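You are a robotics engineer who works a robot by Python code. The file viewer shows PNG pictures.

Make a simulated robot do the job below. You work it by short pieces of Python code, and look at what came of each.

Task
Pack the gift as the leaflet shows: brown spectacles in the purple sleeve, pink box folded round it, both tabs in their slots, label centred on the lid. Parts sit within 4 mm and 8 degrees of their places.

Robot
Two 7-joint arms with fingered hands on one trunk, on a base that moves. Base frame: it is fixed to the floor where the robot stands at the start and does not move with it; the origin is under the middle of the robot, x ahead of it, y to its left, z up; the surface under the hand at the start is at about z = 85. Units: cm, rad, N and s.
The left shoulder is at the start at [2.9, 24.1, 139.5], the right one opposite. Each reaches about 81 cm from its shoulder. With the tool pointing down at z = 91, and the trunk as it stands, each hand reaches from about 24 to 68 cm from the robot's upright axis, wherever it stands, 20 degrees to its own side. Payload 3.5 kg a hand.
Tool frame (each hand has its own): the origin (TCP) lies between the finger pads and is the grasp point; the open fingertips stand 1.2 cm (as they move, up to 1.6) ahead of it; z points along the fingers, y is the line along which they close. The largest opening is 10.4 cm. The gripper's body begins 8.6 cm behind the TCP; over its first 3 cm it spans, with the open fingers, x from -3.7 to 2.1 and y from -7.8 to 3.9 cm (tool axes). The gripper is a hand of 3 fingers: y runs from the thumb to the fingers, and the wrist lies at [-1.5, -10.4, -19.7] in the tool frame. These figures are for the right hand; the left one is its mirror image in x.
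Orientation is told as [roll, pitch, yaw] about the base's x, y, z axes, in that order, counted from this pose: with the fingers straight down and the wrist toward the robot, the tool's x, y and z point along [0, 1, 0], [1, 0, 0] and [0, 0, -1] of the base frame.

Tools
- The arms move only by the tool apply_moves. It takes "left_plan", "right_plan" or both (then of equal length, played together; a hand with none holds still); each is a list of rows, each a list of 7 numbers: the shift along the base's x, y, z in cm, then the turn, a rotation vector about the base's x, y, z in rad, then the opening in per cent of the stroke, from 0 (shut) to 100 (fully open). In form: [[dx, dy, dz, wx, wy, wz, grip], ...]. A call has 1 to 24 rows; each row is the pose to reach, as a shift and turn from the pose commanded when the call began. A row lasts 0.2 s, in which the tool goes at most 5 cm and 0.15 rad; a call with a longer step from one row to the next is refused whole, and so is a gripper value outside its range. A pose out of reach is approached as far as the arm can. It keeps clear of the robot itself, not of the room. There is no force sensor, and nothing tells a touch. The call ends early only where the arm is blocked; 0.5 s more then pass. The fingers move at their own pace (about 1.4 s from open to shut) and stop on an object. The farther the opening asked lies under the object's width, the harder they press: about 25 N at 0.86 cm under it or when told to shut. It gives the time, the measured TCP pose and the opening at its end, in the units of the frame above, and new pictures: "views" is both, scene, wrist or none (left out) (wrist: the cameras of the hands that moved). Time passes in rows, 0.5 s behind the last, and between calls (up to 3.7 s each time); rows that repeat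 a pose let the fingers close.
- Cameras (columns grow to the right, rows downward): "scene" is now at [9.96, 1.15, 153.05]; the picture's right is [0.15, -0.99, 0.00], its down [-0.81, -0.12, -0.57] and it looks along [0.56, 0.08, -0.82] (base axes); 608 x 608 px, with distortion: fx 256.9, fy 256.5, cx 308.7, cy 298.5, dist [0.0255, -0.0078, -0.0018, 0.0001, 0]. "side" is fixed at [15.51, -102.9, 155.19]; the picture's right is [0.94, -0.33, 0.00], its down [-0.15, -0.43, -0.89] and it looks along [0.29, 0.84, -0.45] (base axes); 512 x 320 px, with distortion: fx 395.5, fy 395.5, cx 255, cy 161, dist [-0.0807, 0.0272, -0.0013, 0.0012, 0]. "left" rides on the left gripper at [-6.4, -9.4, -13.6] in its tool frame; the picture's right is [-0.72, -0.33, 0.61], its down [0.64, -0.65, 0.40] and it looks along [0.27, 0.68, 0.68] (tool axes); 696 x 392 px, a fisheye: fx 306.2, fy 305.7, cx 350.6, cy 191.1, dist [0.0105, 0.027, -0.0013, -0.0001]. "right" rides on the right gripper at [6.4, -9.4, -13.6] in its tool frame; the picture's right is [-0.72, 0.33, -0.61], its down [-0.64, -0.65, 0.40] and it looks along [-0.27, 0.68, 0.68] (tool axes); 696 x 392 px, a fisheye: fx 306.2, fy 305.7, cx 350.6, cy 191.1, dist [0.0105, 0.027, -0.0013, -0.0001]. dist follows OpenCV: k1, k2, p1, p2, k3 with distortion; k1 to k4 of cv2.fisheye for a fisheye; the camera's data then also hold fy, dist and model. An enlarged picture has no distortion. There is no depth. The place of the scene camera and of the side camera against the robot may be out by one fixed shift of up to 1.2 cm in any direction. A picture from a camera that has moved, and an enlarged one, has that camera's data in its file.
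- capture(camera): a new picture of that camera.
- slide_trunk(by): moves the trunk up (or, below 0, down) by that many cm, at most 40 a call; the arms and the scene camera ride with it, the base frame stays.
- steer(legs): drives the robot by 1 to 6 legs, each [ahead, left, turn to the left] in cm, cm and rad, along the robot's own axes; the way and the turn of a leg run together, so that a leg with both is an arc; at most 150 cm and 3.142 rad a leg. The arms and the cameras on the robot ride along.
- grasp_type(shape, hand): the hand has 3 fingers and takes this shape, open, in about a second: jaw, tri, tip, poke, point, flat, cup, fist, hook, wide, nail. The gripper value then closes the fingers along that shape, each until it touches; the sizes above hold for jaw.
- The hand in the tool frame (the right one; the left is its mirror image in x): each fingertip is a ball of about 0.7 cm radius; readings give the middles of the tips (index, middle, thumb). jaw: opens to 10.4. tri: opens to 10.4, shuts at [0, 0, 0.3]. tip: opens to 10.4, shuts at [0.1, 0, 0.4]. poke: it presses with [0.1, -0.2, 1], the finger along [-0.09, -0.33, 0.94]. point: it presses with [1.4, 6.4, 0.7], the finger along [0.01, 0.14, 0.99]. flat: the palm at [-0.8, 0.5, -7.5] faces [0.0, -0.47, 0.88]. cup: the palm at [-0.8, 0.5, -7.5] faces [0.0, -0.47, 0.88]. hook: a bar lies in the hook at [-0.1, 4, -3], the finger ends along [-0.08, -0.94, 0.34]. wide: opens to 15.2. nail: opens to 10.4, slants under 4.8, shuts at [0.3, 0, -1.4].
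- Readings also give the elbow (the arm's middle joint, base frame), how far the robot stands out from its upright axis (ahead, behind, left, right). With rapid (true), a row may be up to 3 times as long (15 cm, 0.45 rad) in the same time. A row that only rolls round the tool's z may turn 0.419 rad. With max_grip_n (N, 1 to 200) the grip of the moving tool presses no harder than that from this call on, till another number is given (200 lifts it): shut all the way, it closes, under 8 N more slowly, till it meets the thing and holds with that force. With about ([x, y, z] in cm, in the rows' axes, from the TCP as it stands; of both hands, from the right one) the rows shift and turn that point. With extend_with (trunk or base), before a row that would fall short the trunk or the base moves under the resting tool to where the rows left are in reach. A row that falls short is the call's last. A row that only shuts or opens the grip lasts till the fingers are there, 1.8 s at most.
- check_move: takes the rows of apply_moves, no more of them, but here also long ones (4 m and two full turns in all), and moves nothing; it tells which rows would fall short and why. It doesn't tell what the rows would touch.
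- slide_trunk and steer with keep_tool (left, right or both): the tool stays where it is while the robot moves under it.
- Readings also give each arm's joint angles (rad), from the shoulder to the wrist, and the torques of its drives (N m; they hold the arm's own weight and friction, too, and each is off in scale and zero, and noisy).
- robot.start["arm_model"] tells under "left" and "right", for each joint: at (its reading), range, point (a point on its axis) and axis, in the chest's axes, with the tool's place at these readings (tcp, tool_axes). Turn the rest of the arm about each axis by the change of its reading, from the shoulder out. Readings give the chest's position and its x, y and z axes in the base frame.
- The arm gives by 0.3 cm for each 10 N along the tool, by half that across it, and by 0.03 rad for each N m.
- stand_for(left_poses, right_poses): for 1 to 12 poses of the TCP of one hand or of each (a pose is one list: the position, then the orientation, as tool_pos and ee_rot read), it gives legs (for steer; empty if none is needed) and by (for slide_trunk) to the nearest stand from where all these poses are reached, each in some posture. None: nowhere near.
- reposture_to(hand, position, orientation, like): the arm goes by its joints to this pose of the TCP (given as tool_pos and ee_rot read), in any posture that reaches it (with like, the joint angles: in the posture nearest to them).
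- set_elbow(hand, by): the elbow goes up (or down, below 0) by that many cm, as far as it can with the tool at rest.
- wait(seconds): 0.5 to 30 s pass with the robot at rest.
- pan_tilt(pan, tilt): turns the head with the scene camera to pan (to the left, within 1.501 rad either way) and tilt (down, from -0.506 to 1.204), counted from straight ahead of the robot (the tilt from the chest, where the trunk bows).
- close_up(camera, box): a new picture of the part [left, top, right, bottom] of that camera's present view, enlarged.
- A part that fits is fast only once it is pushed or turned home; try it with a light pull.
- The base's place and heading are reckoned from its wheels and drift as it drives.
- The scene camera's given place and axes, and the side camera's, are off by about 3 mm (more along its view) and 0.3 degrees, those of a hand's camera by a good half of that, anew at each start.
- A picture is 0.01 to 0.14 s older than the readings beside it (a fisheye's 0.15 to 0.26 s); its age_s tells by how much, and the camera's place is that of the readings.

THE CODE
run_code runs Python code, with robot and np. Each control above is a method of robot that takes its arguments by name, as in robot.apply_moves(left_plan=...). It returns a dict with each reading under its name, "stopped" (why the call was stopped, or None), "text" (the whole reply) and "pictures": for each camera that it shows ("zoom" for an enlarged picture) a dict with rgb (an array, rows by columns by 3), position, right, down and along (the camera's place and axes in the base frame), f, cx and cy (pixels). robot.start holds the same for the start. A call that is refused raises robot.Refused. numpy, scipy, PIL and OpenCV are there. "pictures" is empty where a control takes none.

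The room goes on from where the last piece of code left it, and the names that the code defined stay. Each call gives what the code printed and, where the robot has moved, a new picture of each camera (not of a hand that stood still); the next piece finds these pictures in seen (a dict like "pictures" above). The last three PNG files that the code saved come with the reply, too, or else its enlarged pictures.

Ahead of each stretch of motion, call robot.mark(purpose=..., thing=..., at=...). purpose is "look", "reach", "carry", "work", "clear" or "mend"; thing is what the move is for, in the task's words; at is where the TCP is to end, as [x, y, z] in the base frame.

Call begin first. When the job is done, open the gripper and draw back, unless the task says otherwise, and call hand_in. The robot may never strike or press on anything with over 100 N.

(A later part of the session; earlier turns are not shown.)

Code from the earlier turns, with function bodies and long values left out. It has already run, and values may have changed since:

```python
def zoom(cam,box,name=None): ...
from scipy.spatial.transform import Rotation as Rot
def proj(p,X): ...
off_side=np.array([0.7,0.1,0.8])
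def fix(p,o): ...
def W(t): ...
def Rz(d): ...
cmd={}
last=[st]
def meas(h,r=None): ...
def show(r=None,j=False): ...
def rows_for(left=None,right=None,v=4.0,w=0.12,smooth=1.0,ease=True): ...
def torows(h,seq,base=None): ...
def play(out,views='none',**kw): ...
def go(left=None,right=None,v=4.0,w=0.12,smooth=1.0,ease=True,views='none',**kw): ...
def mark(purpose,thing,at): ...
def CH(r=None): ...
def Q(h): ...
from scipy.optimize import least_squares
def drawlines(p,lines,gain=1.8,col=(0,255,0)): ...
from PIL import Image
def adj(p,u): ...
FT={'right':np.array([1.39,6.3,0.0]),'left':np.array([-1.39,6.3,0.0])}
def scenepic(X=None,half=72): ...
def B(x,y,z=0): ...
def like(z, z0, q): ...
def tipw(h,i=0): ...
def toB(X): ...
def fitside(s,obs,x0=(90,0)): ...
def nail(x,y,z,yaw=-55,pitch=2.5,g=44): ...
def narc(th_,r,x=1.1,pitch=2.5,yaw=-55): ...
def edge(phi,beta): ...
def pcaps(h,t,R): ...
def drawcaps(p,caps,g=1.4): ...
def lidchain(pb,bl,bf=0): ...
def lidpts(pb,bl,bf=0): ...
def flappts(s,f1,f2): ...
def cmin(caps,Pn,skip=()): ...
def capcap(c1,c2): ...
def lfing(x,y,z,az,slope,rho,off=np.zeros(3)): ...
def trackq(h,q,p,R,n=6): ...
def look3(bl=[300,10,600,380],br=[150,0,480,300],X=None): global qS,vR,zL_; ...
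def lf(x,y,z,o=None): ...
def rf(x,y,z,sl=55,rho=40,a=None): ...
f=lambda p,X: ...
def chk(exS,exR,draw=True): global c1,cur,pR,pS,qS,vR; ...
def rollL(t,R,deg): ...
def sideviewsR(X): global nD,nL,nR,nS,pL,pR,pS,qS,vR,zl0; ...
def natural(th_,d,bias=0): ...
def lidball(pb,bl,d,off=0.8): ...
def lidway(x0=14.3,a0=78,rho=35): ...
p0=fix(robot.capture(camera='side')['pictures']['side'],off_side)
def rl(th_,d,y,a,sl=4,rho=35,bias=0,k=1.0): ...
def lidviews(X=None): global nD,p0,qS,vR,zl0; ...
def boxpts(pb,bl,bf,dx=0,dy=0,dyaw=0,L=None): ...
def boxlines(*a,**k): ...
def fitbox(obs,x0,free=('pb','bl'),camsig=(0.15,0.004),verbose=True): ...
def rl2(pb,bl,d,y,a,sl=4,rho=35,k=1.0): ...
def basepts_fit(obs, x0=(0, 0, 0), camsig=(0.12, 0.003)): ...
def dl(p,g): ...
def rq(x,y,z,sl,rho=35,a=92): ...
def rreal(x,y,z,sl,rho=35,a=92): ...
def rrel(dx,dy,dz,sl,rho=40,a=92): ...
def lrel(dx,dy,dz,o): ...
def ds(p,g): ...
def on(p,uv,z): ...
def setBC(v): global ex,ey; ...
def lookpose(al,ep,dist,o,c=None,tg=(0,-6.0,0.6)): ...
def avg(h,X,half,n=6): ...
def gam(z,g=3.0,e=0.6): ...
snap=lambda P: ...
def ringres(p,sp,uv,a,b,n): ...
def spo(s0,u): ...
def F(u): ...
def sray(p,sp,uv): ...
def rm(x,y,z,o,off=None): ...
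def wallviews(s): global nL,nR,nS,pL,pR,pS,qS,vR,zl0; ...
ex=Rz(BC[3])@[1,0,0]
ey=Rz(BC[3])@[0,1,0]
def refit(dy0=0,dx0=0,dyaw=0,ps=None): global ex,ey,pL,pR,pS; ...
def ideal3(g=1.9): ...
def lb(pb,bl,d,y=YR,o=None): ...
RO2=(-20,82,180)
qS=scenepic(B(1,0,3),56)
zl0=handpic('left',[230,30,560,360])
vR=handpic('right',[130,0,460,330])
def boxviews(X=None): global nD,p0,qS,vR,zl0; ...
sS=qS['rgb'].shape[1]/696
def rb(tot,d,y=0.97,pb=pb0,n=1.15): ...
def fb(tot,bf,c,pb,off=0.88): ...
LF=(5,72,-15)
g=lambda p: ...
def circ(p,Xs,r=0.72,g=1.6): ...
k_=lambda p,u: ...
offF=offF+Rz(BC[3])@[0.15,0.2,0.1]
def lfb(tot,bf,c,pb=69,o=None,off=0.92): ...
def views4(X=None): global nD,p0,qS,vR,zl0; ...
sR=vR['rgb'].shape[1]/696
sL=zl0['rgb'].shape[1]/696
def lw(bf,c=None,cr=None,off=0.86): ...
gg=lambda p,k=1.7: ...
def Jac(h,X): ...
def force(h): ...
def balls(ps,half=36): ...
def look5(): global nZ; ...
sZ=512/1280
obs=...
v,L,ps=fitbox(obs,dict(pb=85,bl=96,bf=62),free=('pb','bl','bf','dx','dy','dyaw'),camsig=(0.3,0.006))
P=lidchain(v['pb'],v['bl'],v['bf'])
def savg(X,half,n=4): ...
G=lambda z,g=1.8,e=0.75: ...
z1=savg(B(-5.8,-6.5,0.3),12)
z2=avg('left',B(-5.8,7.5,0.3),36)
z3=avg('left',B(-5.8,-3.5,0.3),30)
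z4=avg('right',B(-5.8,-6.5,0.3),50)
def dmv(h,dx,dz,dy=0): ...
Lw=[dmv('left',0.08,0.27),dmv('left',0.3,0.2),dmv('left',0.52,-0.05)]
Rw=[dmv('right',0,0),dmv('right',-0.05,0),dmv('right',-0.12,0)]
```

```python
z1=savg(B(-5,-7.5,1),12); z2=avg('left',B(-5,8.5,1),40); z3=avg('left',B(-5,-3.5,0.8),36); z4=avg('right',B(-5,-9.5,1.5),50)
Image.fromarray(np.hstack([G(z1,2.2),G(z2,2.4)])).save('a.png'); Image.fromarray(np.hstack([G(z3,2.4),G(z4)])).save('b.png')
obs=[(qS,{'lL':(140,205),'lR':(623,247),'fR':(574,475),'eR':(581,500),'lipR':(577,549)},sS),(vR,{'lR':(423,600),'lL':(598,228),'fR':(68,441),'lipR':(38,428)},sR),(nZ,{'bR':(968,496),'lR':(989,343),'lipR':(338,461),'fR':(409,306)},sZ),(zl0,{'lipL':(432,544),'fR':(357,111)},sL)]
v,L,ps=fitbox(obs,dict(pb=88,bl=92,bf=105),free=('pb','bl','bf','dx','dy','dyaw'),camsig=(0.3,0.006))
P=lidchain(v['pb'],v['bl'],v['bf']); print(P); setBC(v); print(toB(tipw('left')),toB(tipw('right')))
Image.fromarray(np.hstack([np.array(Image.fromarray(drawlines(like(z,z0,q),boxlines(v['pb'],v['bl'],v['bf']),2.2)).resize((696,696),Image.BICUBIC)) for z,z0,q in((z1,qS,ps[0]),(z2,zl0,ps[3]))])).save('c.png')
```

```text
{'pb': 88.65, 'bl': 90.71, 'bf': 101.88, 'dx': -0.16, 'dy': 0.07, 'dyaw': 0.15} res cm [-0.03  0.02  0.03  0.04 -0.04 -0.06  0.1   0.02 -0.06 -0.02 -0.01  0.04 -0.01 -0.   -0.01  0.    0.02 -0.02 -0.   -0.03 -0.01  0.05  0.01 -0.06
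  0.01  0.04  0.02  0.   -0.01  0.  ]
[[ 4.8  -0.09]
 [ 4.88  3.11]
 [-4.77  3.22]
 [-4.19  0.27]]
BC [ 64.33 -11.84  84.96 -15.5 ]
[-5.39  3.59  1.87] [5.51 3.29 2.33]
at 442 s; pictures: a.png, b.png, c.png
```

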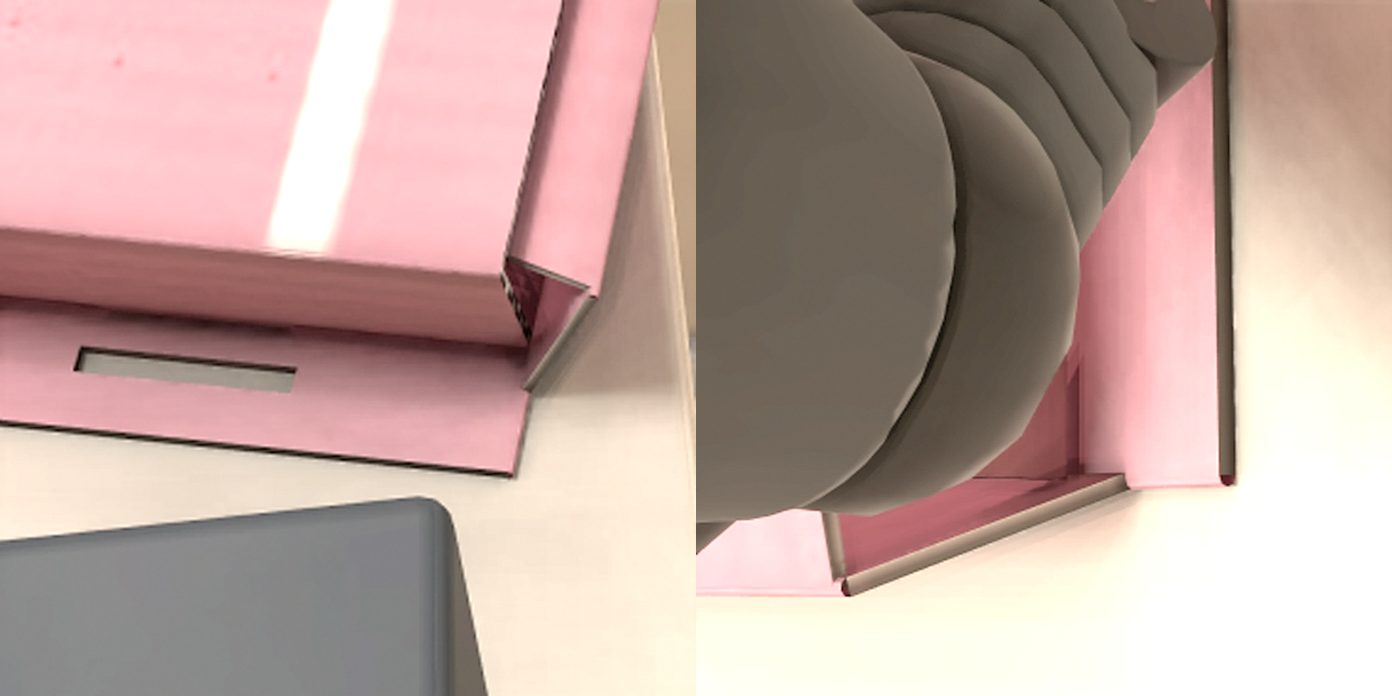

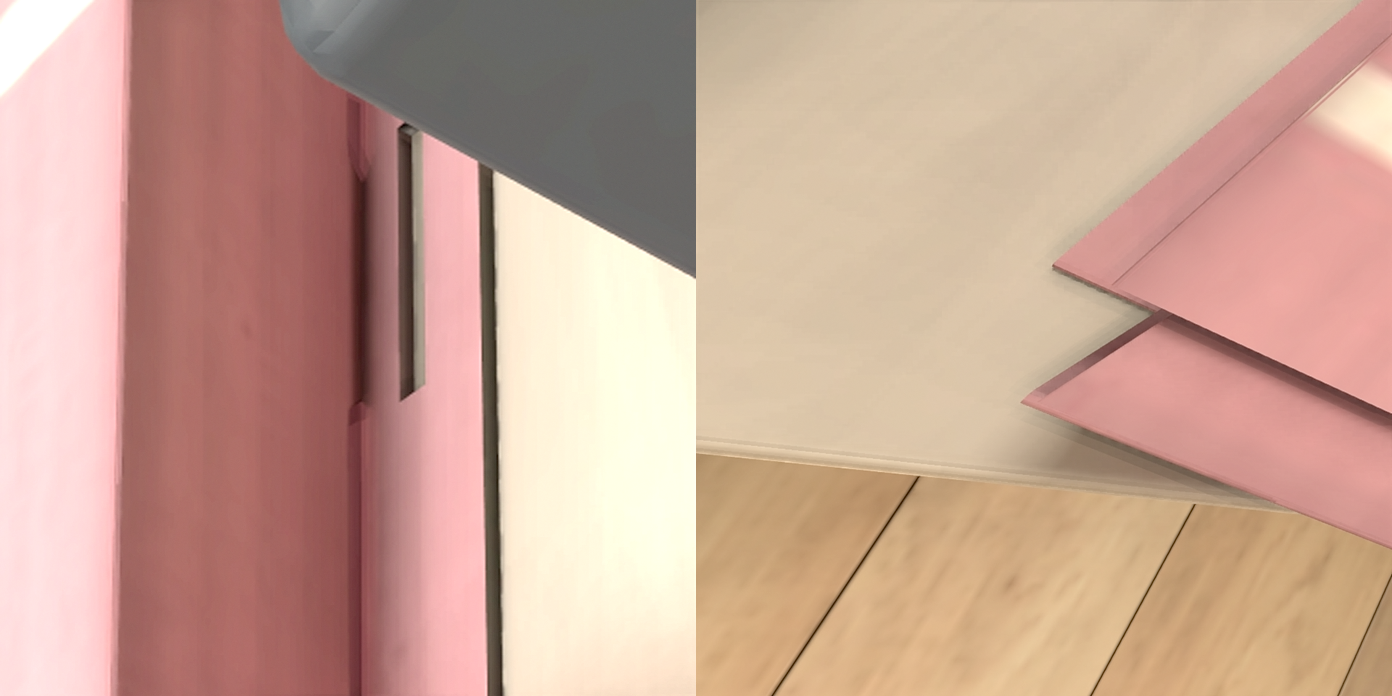

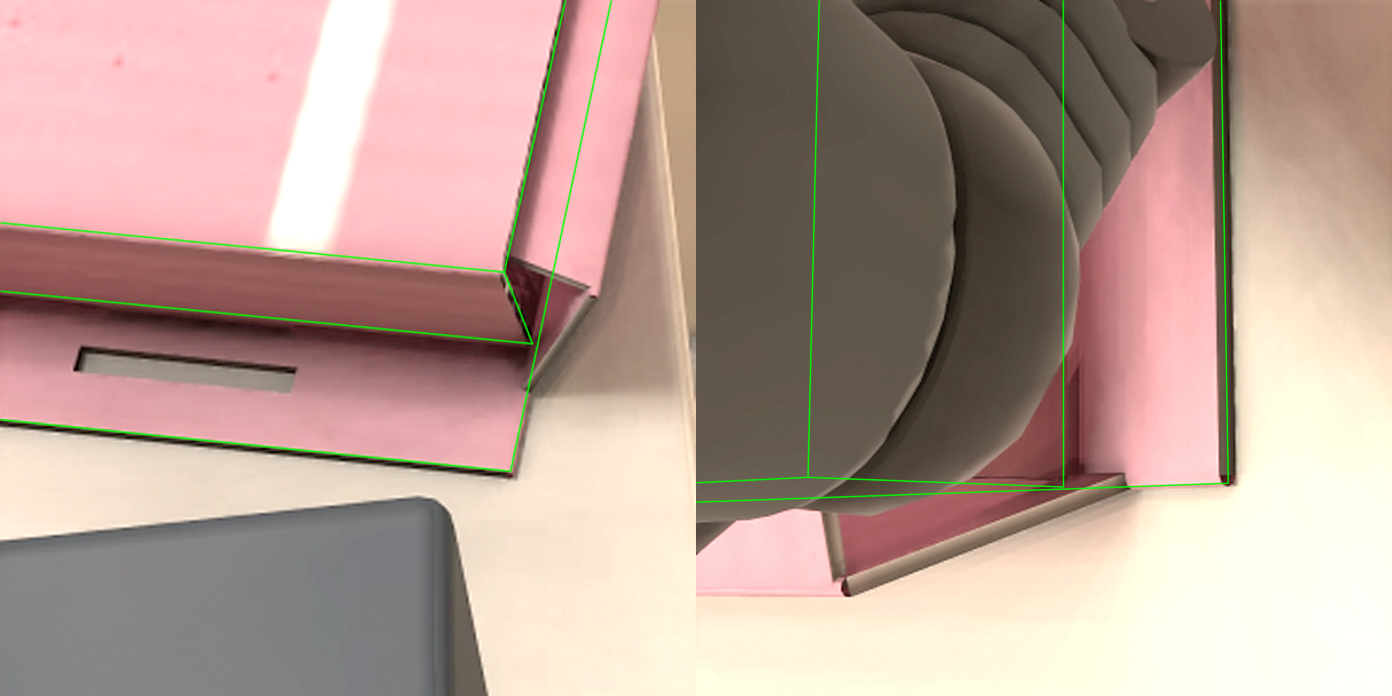

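```python
Lw=[dmv('left',-0.03,-0.35),dmv('left',-0.25,-0.45),dmv('left',-0.45,-0.62)]; Rw=[dmv('right',0,0),dmv('right',0.03,0),dmv('right',0.08,0)]
mark('work','tabs of the pink box into their slots',Lw[-1][0]); go(left=Lw,right=Rw,v=0.06,smooth=0.5)
look5()
```

```text
t 445.6 stopped None base [ 10.6  -22.55] 7.9 chest z 126.82
  left [58.82 -0.77 87.12] [-68.69  -2.98  18.11] w 0.0 err [-0.24  0.17  0.05] 0.008 elb [ 33.59  23.33 120.  ]
  right [ 69.39 -16.3   88.42] [68.36 -7.79 -8.65] w 0.0 err [-0.02  0.07  0.09] 0.010 elb [ 47.75 -43.52 116.89]
[-5.55  3.4   1.4 ] [5.31 3.34 2.39] [1.  0.7 0.7] [-2.  -0.2 -1. ] [-1.37, 6.3, 0.01] [1.44, 6.25, 0.01]
at 446 s; pictures: scene, right, left, side, a.png, c.png, b.png
```

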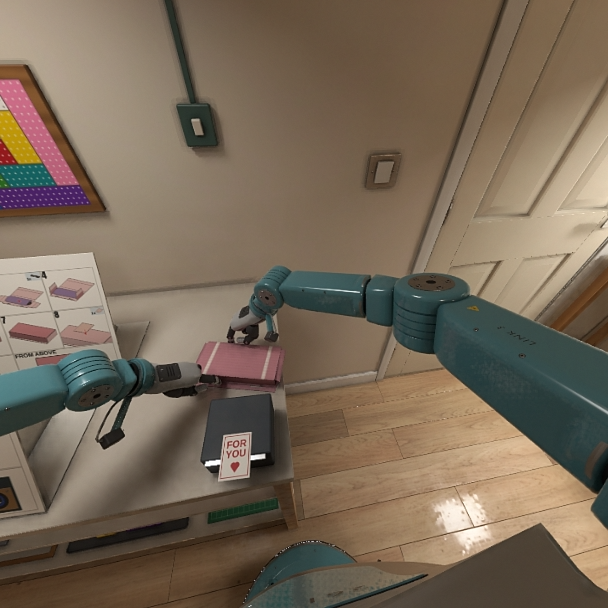

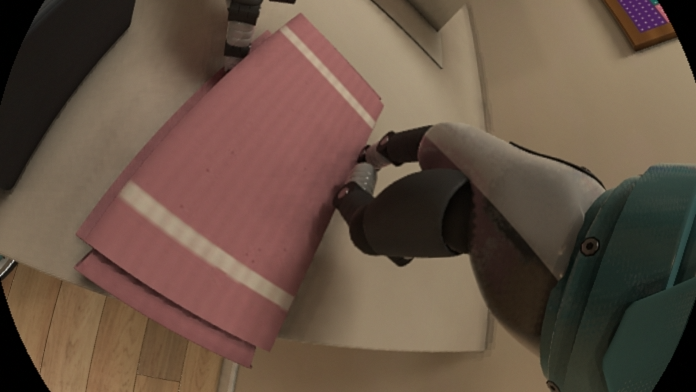

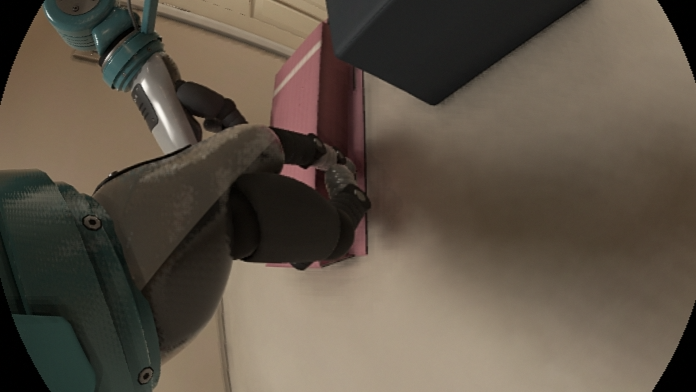

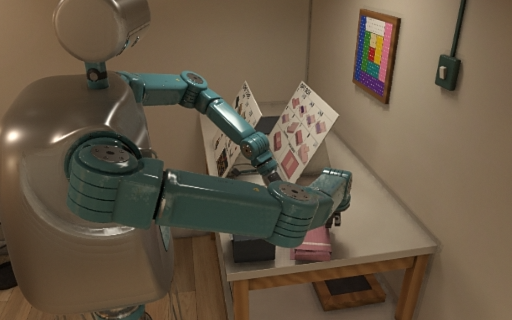

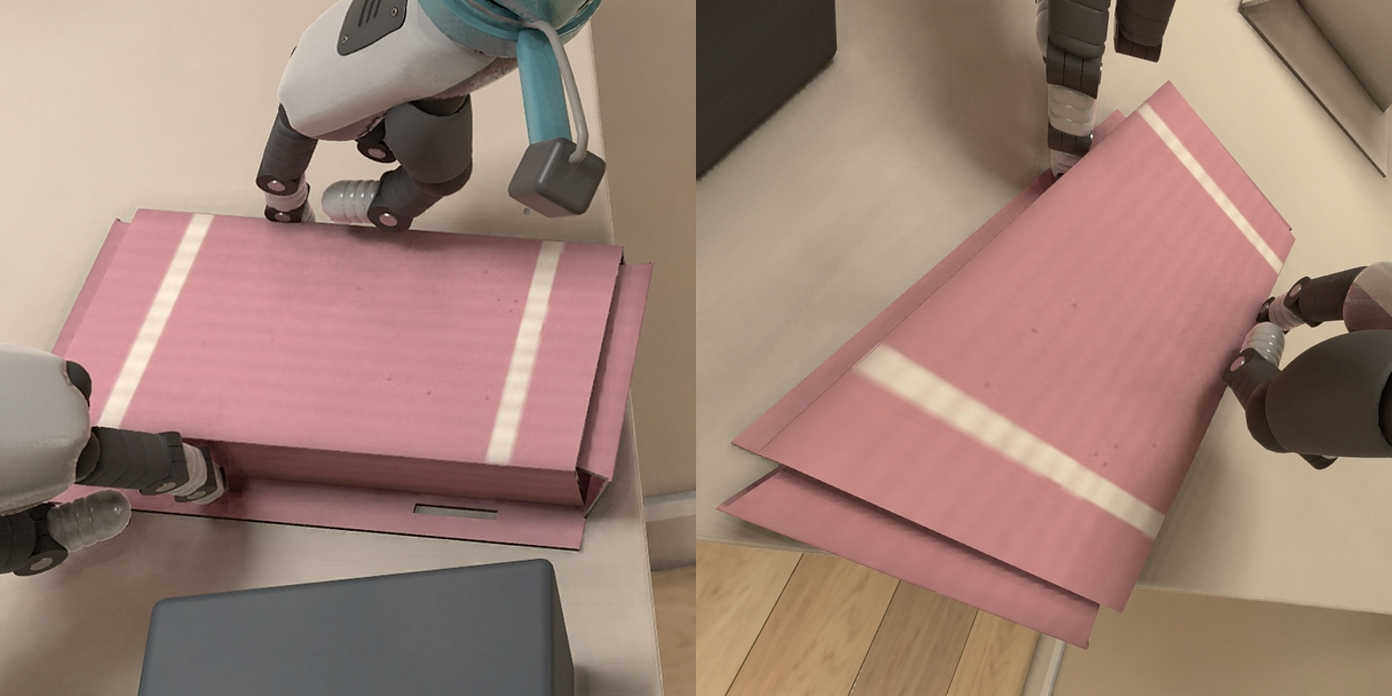

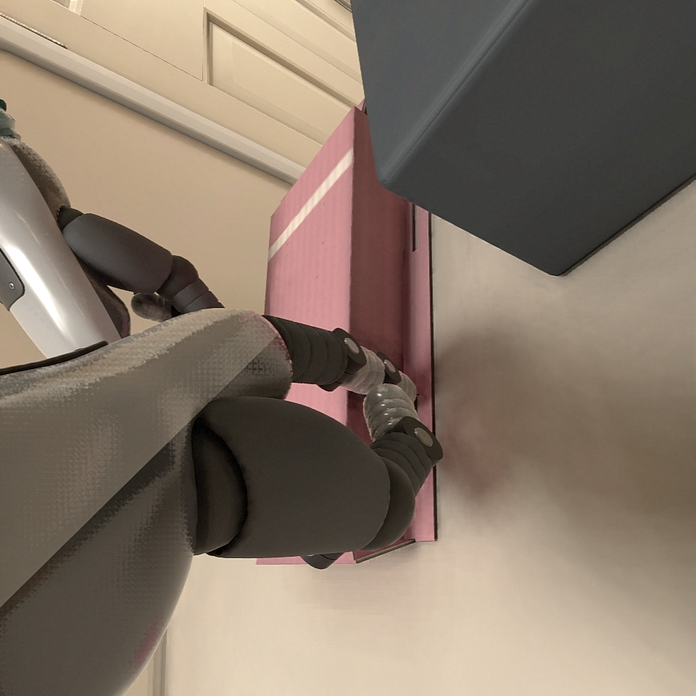

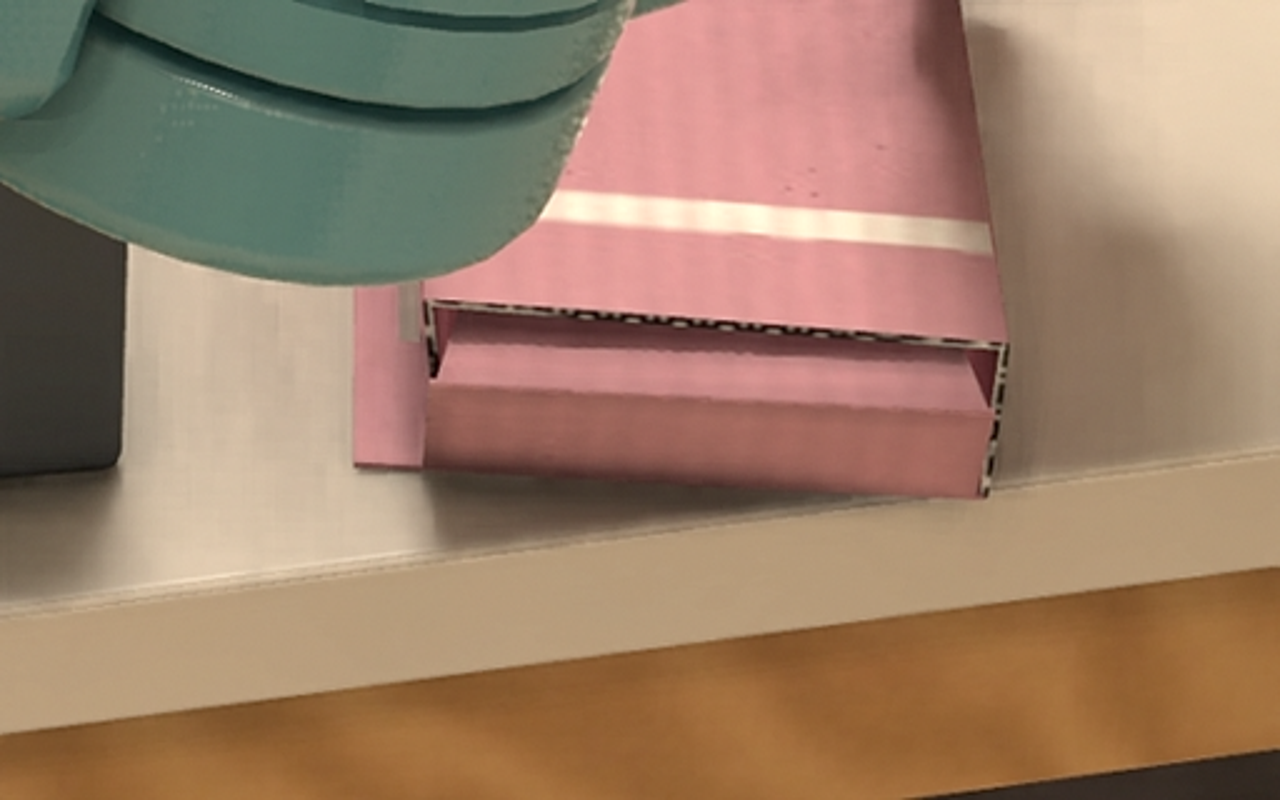

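```python
obs=[(qS,{'lL':(137,209),'lR':(622,247),'fR':(576,471),'eR':(584,502),'lipR':(581,549)},sS),(vR,{'lR':(426,611),'lL':(599,237),'fR':(61,456),'lipR':(35,443)},sR),(nZ,{'bR':(985,496),'lR':(1005,345),'lipR':(355,465),'fR':(427,300)},sZ),(zl0,{'lipL':(436,540),'fR':(355,107)},sL)]
v,L,ps=fitbox(obs,dict(pb=88,bl=90,bf=100),free=('pb','bl','bf','dx','dy','dyaw'),camsig=(0.3,0.006))
P=lidchain(v['pb'],v['bl'],v['bf']); print(P); setBC(v); print(toB(tipw('left')),toB(tipw('right')))
aR=fitside(-1,[(ps[0],{'1f':(609,480),'1b':(651,263)},sS),(ps[2],{'1f':(429,377),'1b':(992,410)},sZ),(ps[1],{'1b':(392,648),'1f':(20,508)},sR)],(70,120))
aL=fitside(1,[(ps[0],{'1b':(117,219)},sS)],(70,120))
z1=savg(B(-4.6,-9.5,1),8); z2=avg('left',B(-4.6,9.7,0.8),22); z3=avg('left',tipw('left'),30); z4=savg(tipw('left'),9); z5=avg('right',tipw('left'),26); z6=avg('left',B(-5,-3.5,0.8),30)
Image.fromarray(np.hstack([G(z1,2.6),G(z2,2.6)])).save('a.png'); Image.fromarray(np.hstack([G(z3,2.4),G(z4,2.4)])).save('b.png'); Image.fromarray(np.hstack([G(z5,2.4),G(z6,2.6)])).save('c.png')
```

```text
{'pb': 88.88, 'bl': 89.08, 'bf': 99.72, 'dx': -0.07, 'dy': -0.1, 'dyaw': 0.69} res cm [-0.02  0.04  0.06  0.02 -0.01 -0.05  0.05  0.01 -0.08 -0.02 -0.03  0.1  -0.03 -0.04  0.03 -0.01  0.01 -0.03 -0.   -0.02 -0.    0.03  0.01 -0.04
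 -0.    0.03  0.01  0.   -0.01 -0.  ]
[[ 4.8  -0.09]
 [ 4.86  3.11]
 [-4.78  3.45]
 [-4.38  0.48]]
BC [ 64.24 -11.92  84.96 -14.81]
[-5.44  3.57  1.4 ] [5.43 3.37 2.39]
wall 67.8 flap 120.0 res px 2.8
wall 73.7 flap 120.0 res px 1.0
at 446 s; pictures: a.png, b.png, c.png
```

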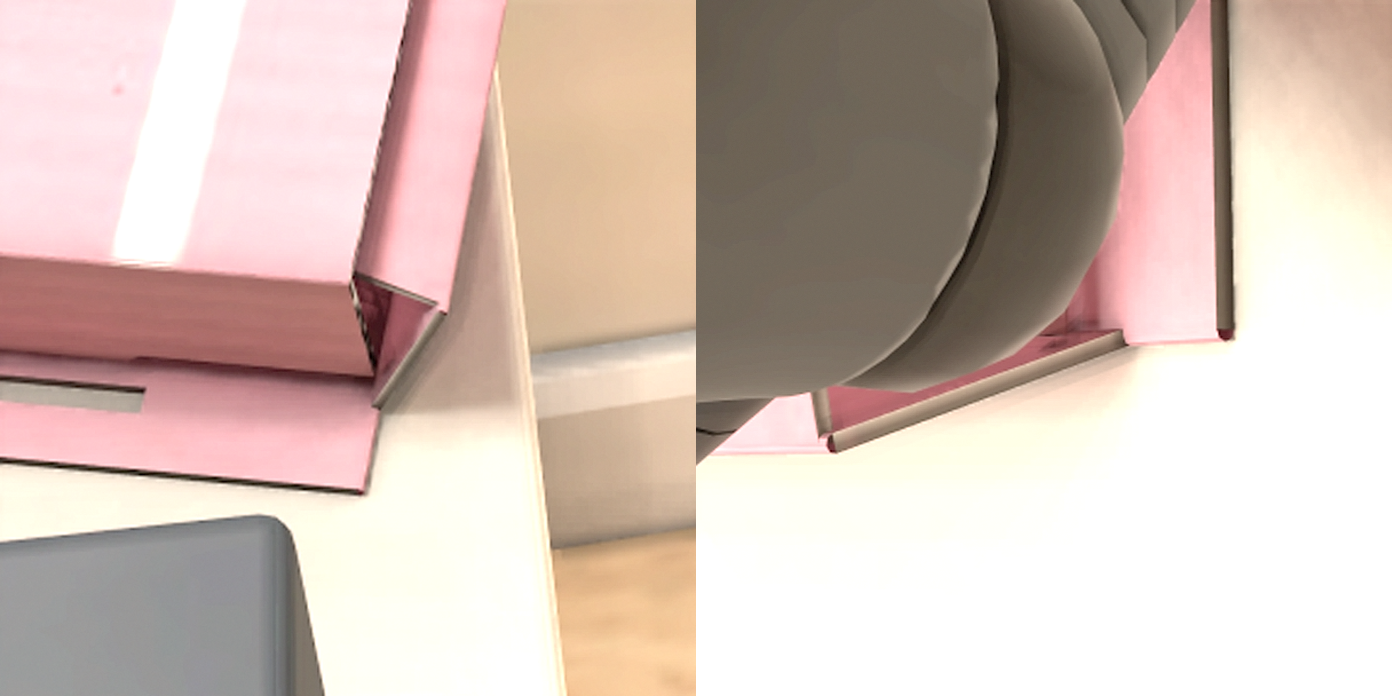

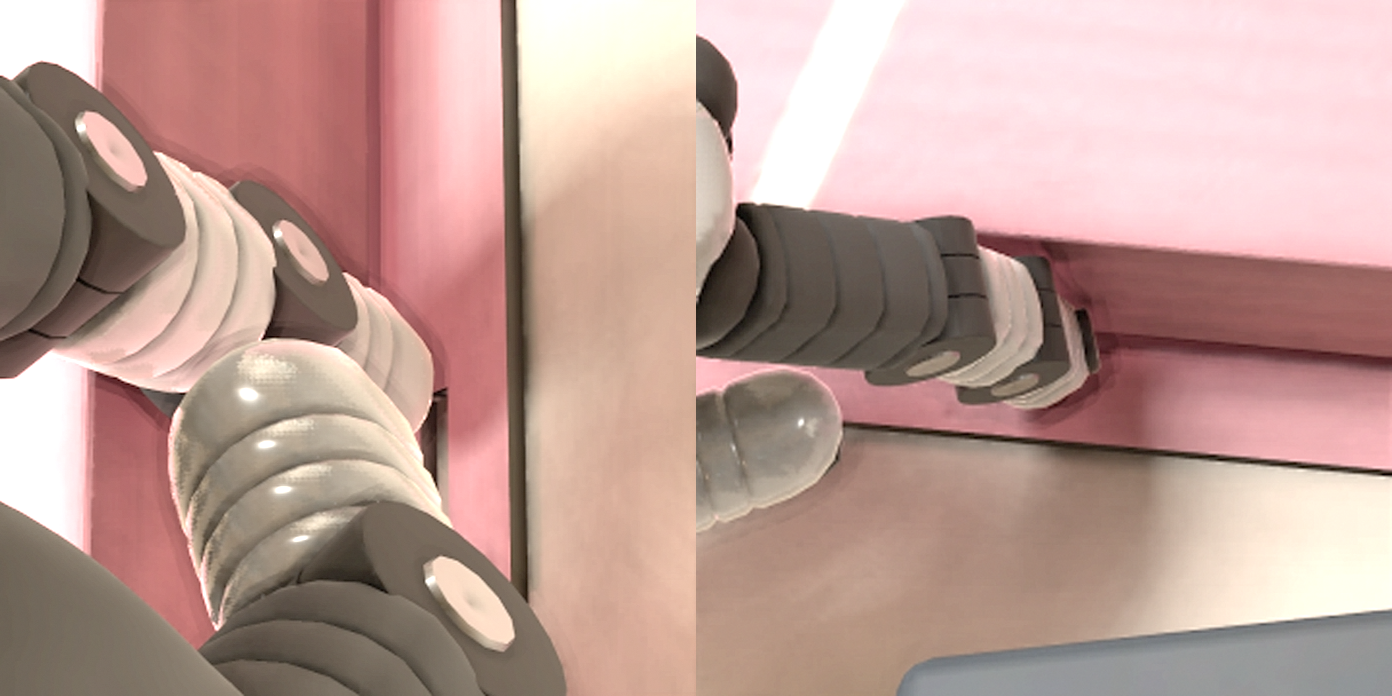

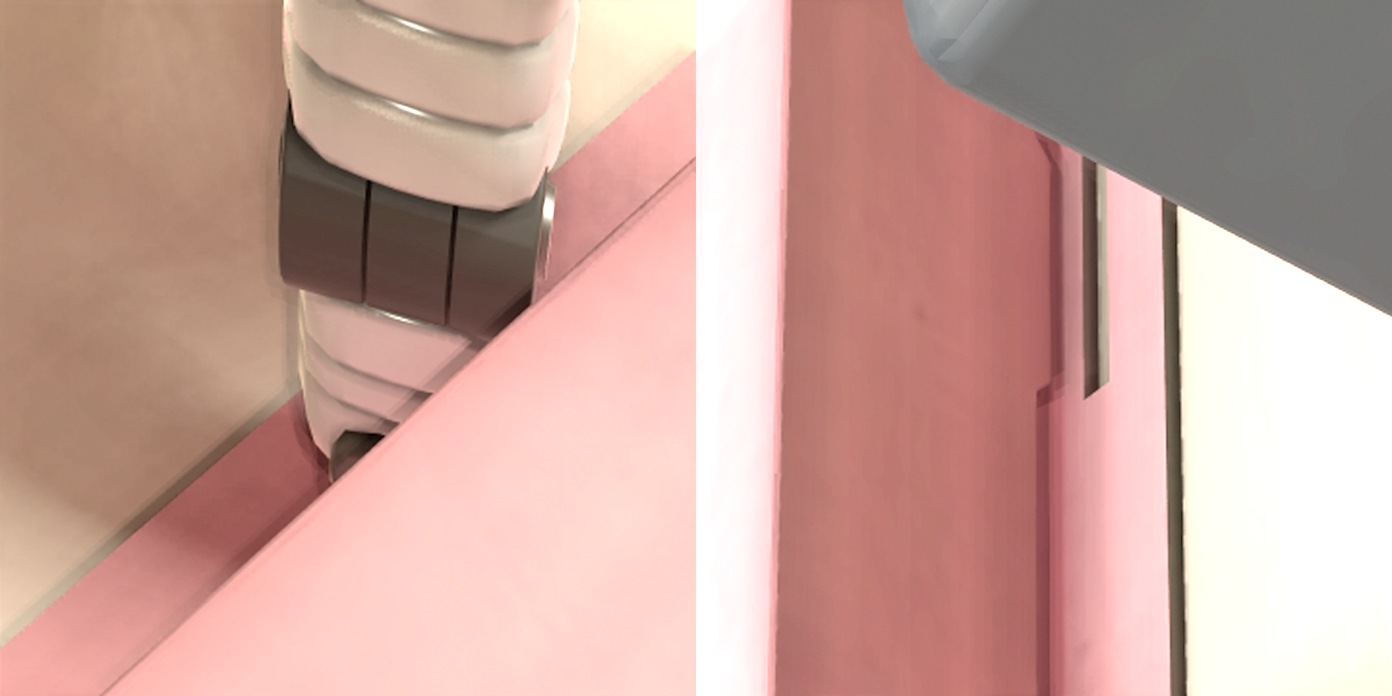

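```python
c0=toB(cmd['right'][0]+cmd['right'][1]@FT['right']-offF); print('cmd',c0,'meas',toB(tipw('right')))
rad=0.78; l0_=np.radians(8); zE=3.25
s0=(zE+rad*np.sin(l0_)-c0[2])/np.cos(l0_); E=np.array([c0[0]-rad*np.cos(l0_)-s0*np.sin(l0_),zE]); print('E',E,s0)
def onedge(lean,s,dz=0,dx=0):
    a=np.radians(lean); x,z=E+rad*np.array([np.cos(a),np.sin(a)])+s*np.array([np.sin(a),-np.cos(a)]); return (x+dx,z+dz)
WP=[(onedge(17,s0-0.12,-0.03,-0.05),73),(onedge(26,s0-0.25,-0.06,-0.08),64),(onedge(34,s0-0.4,-0.1,-0.1),56),(onedge(34,0,-0.15,-0.1),56),(onedge(55,0,-0.25,-0.1),57),(onedge(75,0,-0.37,-0.1),59),((E[0]-0.3,3.58),61),((E[0]-1.6,3.55),69),((1.5,3.5),78)]
Rw=[rm(x,c0[1],z,(-20,sl,180)) for (x,z),sl in WP]
out=rows_for(None,Rw,v=0.5,w=0.11,smooth=0.35)
cp,ca=CH(); qr=Q('right')
for p2,R2,_ in out['right']:
    c=pcaps('right',p2,R2); res=trackq('right',qr,p2,R2); qr=res[0]
    print(toB(p2+R2@FT['right']-offF).round(2),cmin(c,lidpts(89,90,98),skip=('index',)),capcap(pcaps('left',*meas('left')),c),qr.round(2),round(res[1],2),round(res[2],2))
ck=robot.check_move(right_plan=torows('right',out['right'])); print(ck['text'][:100])
```

```text
cmd [5.49 3.59 2.3 ] meas [5.43 3.37 2.39]
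E [4.57 3.25] 1.0689580449605556
[5.5  3.59 2.35] (np.float64(1.4), 'th1') (np.float64(7.7), 'mid1', 'palm') [ 1.33  0.17 -1.61  1.01  1.27 -0.79 -0.22] 0.0 0.57
[5.53 3.59 2.47] (np.float64(1.4), 'th1') (np.float64(7.0), 'mid1', 'palm') [ 1.34  0.19 -1.65  1.1   1.13 -0.78 -0.09] 0.0 0.59
[5.55 3.59 2.64] (np.float64(1.4), 'th1') (np.float64(6.1), 'mid1', 'palm') [ 1.35  0.2  -1.7   1.2   0.93 -0.79  0.08] 0.0 0.61
[5.54 3.59 2.81] (np.float64(1.5), 'th1') (np.float64(5.0), 'mid1', 'palm') [ 1.35  0.21 -1.73  1.28  0.74 -0.83  0.22] 0.0 0.61
[5.49 3.59 3.01] (np.float64(1.4), 'th1') (np.float64(4.1), 'mid1', 'palm') [ 1.34  0.2  -1.75  1.34  0.57 -0.89  0.32] 0.0 0.61
[5.26 3.59 3.34] (np.float64(1.7), 'th1') (np.float64(3.7), 'mid1', 'palm') [ 1.34  0.21 -1.75  1.36  0.53 -0.92  0.35] 0.0 0.61
[4.85 3.59 3.61] (np.float64(2.0), 'th1') (np.float64(3.6), 'mid1', 'palm') [ 1.35  0.21 -1.75  1.37  0.57 -0.92  0.34] 0.0 0.61
[4.3  3.59 3.59] (np.float64(2.1), 'th1') (np.float64(3.7), 'mid1', 'palm') [ 1.35  0.22 -1.73  1.37  0.65 -0.9   0.3 ] 0.0 0.62
[3.74 3.59 3.56] (np.float64(2.2), 'th1') (np.float64(3.7), 'mid1', 'palm') [ 1.36  0.22 -1.72  1.36  0.73 -0.88  0.26] 0.0 0.63
[3.18 3.59 3.55] (np.float64(2.3), 'th1') (np.float64(3.8), 'mid1', 'palm') [ 1.36  0.23 -1.71  1.34  0.81 -0.87  0.22] 0.0 0.63
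[2.62 3.59 3.54] (np.float64(2.3), 'th1') (np.float64(3.9), 'mid1', 'palm') [ 1.36  0.23 -1.69  1.32  0.9  -0.85  0.17] 0.0 0.63
[2.07 3.59 3.52] (np.float64(2.4), 'th1') (np.float64(3.9), 'mid1', 'palm') [ 1.36  0.24 -1.68  1.3   0.98 -0.85  0.12] 0.0 0.64
[1.69 3.59 3.5 ] (np.float64(2.4), 'th1') (np.float64(3.9), 'mid1', 'index2') [ 1.35  0.24 -1.66  1.29  1.04 -0.84  0.08] 0.0 0.64
[1.5  3.59 3.5 ] (np.float64(2.4), 'th1') (np.float64(3.9), 'mid1', 'index2') [ 1.35  0.24 -1.66  1.28  1.07 -0.84  0.06] 0.0 0.64
every row is in reach
right fingertips at the last pose, as now bent (base frame): [[64.2, -19.2, 88
at 446 s; pictures: scene, side
```

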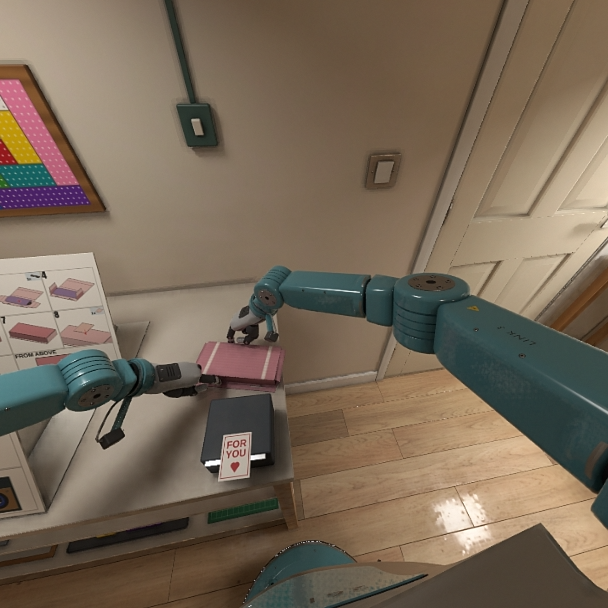

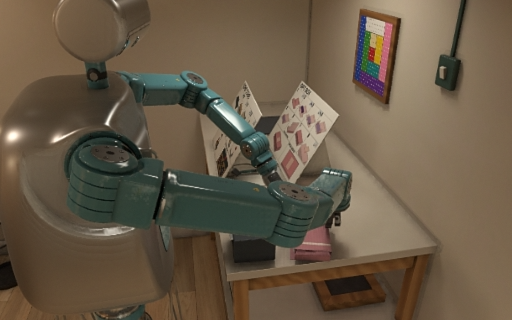

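```python
mark('work','pink box lid',Rw[-1][0]); play(out); show(); look5()
```

```text
t 448.9 stopped None base [ 10.6  -22.55] 7.9 chest z 126.66
  left [58.27 -0.8  86.88] [-70.35  -3.09  17.99] w 0.0 err [-0.79  0.13 -0.19] 0.036 elb [ 33.21  23.56 119.9 ]
  right [ 66.32 -15.63  89.86] [ 65.44  -7.62 -13.92] w 9.64 err [ 0.84 -0.31  0.25] 0.052 elb [ 47.92 -45.88 117.37]
[-6.54  3.24  0.96] [3.4  3.51 3.94] [15.7  1.8 -1.3] [-18.2  -3.4   2.6] [-1.79, 6.14, 0.08] [0.68, 6.61, -0.08]
at 449 s; pictures: scene, right, left, side, a.png, c.png, b.png
```

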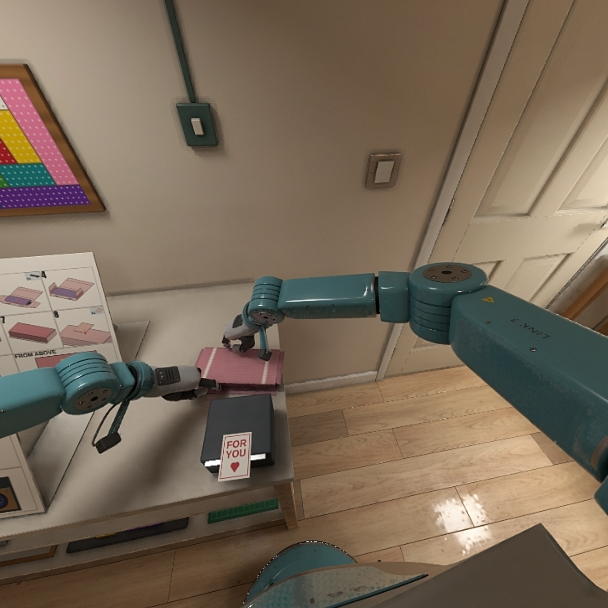

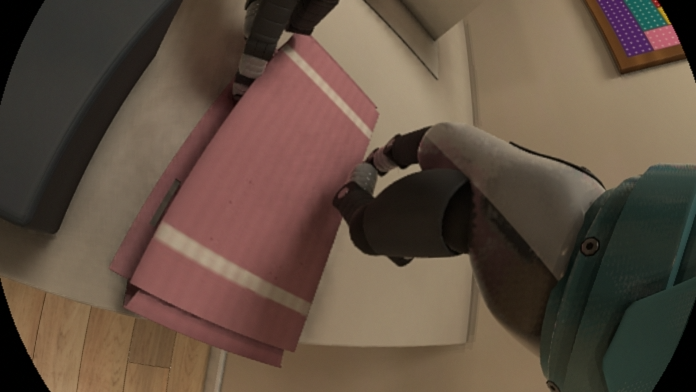

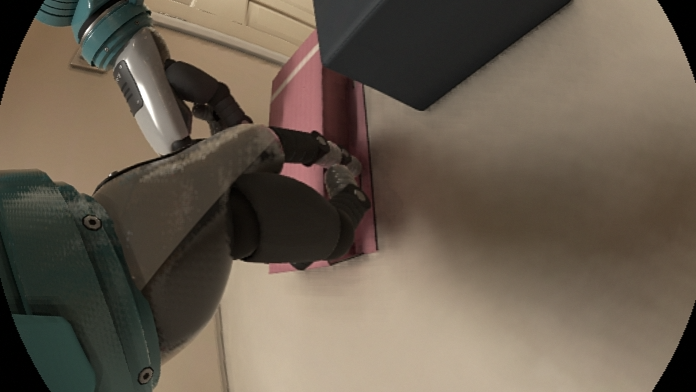

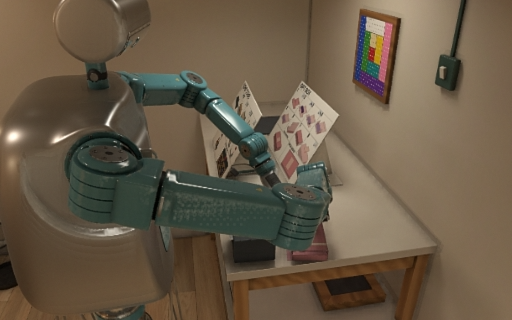

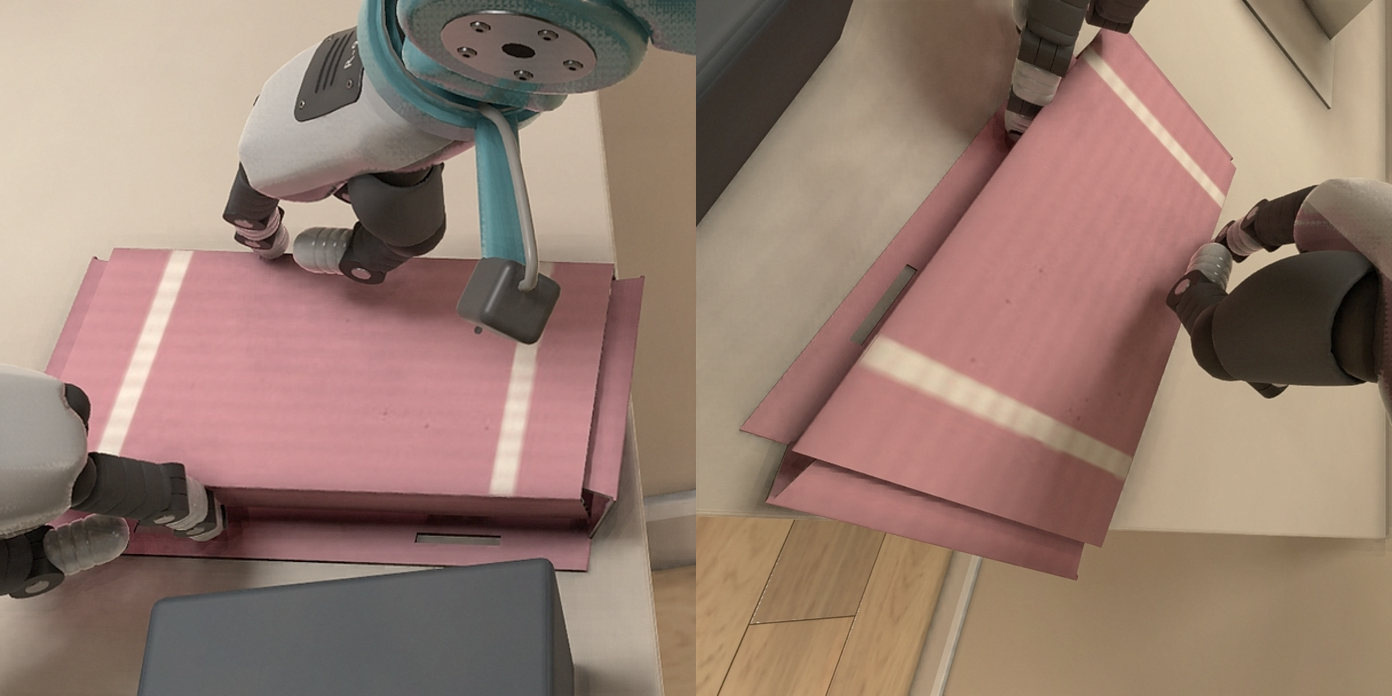

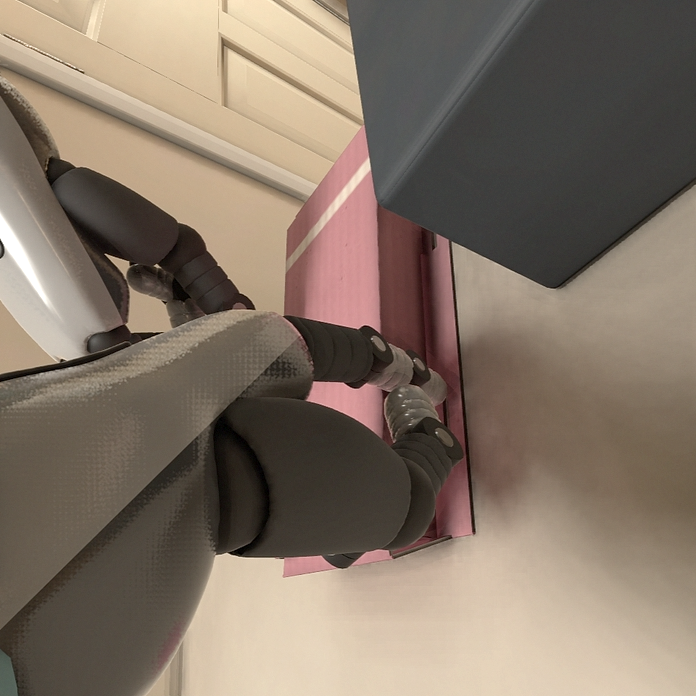

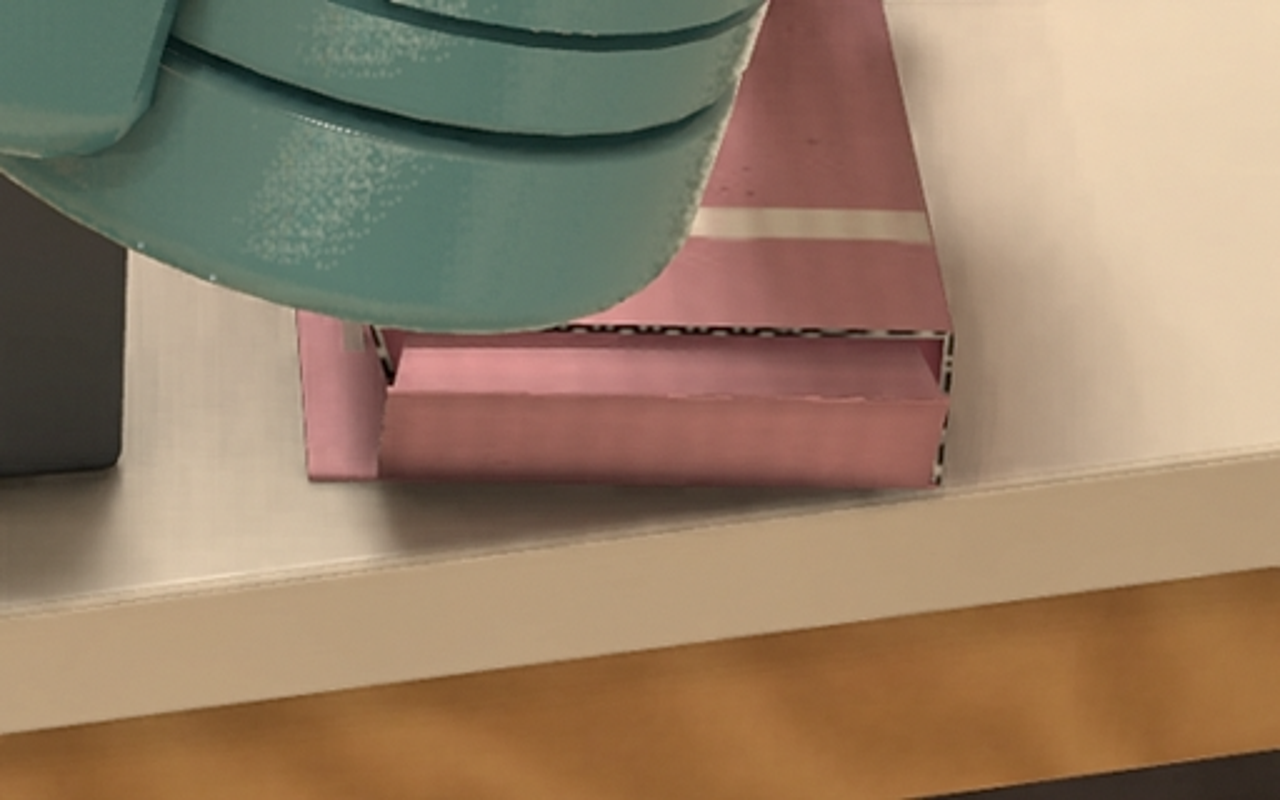

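```python
def boxpts2(pb,bl,bf,dx=0,dy=0,dyaw=0,pit=0,rol=0,dz=0,L=None):
    d=boxpts(pb,bl,bf,L=L); piv=np.array([-5.84,0,-0.18]); Rr=Rz(dyaw)@Rot.from_euler('yx',[-pit,rol],degrees=True).as_matrix()
    return {k:B(*(Rr@(toB(x)-piv)+Rz(dyaw)@piv+[dx,dy,dz])) for k,x in d.items()}
def fitbox2(obs,x0,free,camsig=(0.2,0.004)):
    base=dict(pb=0,bl=0,bf=0,dx=0,dy=0,dyaw=0,pit=0,rol=0,dz=0); base.update(x0); n=len(free)
    def un(u): v=dict(base); v.update(zip(free,u)); return v,[adj(p,u[n+6*i:n+6*i+6]) for i,(p,_,_) in enumerate(obs)]
    def F(u):
        v,ps=un(u); d=boxpts2(**v); o=[]
        for p,(_,ob,sc) in zip(ps,obs):
            X=W(np.array([d[k] for k in ob])); o.append(((proj(p,X)-np.array(list(ob.values()))*sc)*np.linalg.norm(X-p['position'],axis=1)[:,None]/p['f']/0.06).ravel())
        return np.concatenate(o+[(u[n:].reshape(-1,6)/np.repeat(camsig,3)).ravel()])
    s=least_squares(F,np.r_[[base[k]+1e-6 for k in free],np.zeros(6*len(obs))+1e-6],x_scale='jac'); v,ps=un(s.x)
    print({k:round(float(x),2) for k,x in zip(free,s.x)},'res cm',(s.fun[:-6*len(obs)]*0.06).round(2)); return v,ps
cS=like(qS,obs[0][0],ps[0]); cZ=like(nZ,obs[2][0],ps[2]); 
obs2=[(cS,{'lL':(113,248),'lR':(613,264),'fR':(582,499),'eR':(588,518),'lipR':(587,570)},sS),(vR,{'lR':(406,547),'lL':(540,166),'fR':(96,451),'lipR':(43,431)},sR),(cZ,{'bR':(938,484),'lR':(949,334),'lipR':(308,481)},sZ),(zl0,{'lipL':(474,534)},sL)]
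v2,ps2=fitbox2(obs2,dict(pb=90,bl=90,bf=105,dx=-1.3,dyaw=4),('pb','bl','bf','dx','dy','dyaw','pit'))
d=boxpts2(**v2); print({k:toB(x).round(2) for k,x in d.items() if k[-1]=='R'})
z1=savg(tipw('right'),9); z2=avg('right',tipw('right'),36); z3=savg(tipw('left'),9); z4=avg('right',tipw('left'),28); z5=avg('left',tipw('left'),30)
Image.fromarray(np.hstack([G(z1),G(z2)])).save('a.png'); Image.fromarray(np.hstack([G(z3,2.2),G(z4,2.4)])).save('b.png'); Image.fromarray(G(z5,2.4)).save('c.png')
```

```text
{'pb': 89.91, 'bl': 90.06, 'bf': 105.01, 'dx': -1.29, 'dy': -0.05, 'dyaw': 3.15, 'pit': 0.82} res cm [-0.04 -0.    0.04 -0.01 -0.04 -0.01  0.11  0.01 -0.07 -0.   -0.03  0.06 -0.03 -0.03  0.    0.06  0.04 -0.08 -0.03 -0.01  0.01  0.01  0.02  0.
  0.    0.01]
{'bR': array([ 4.03, -9.49,  0.06]), 'lR': array([ 3.99, -9.49,  3.26]), 'fR': array([ -5.64, -10.02,   3.13]), 'eR': array([-4.83, -9.98,  0.24]), 'lipR': array([ -6.59, -10.07,  -0.09])}
at 449 s; pictures: a.png, b.png, c.png
```

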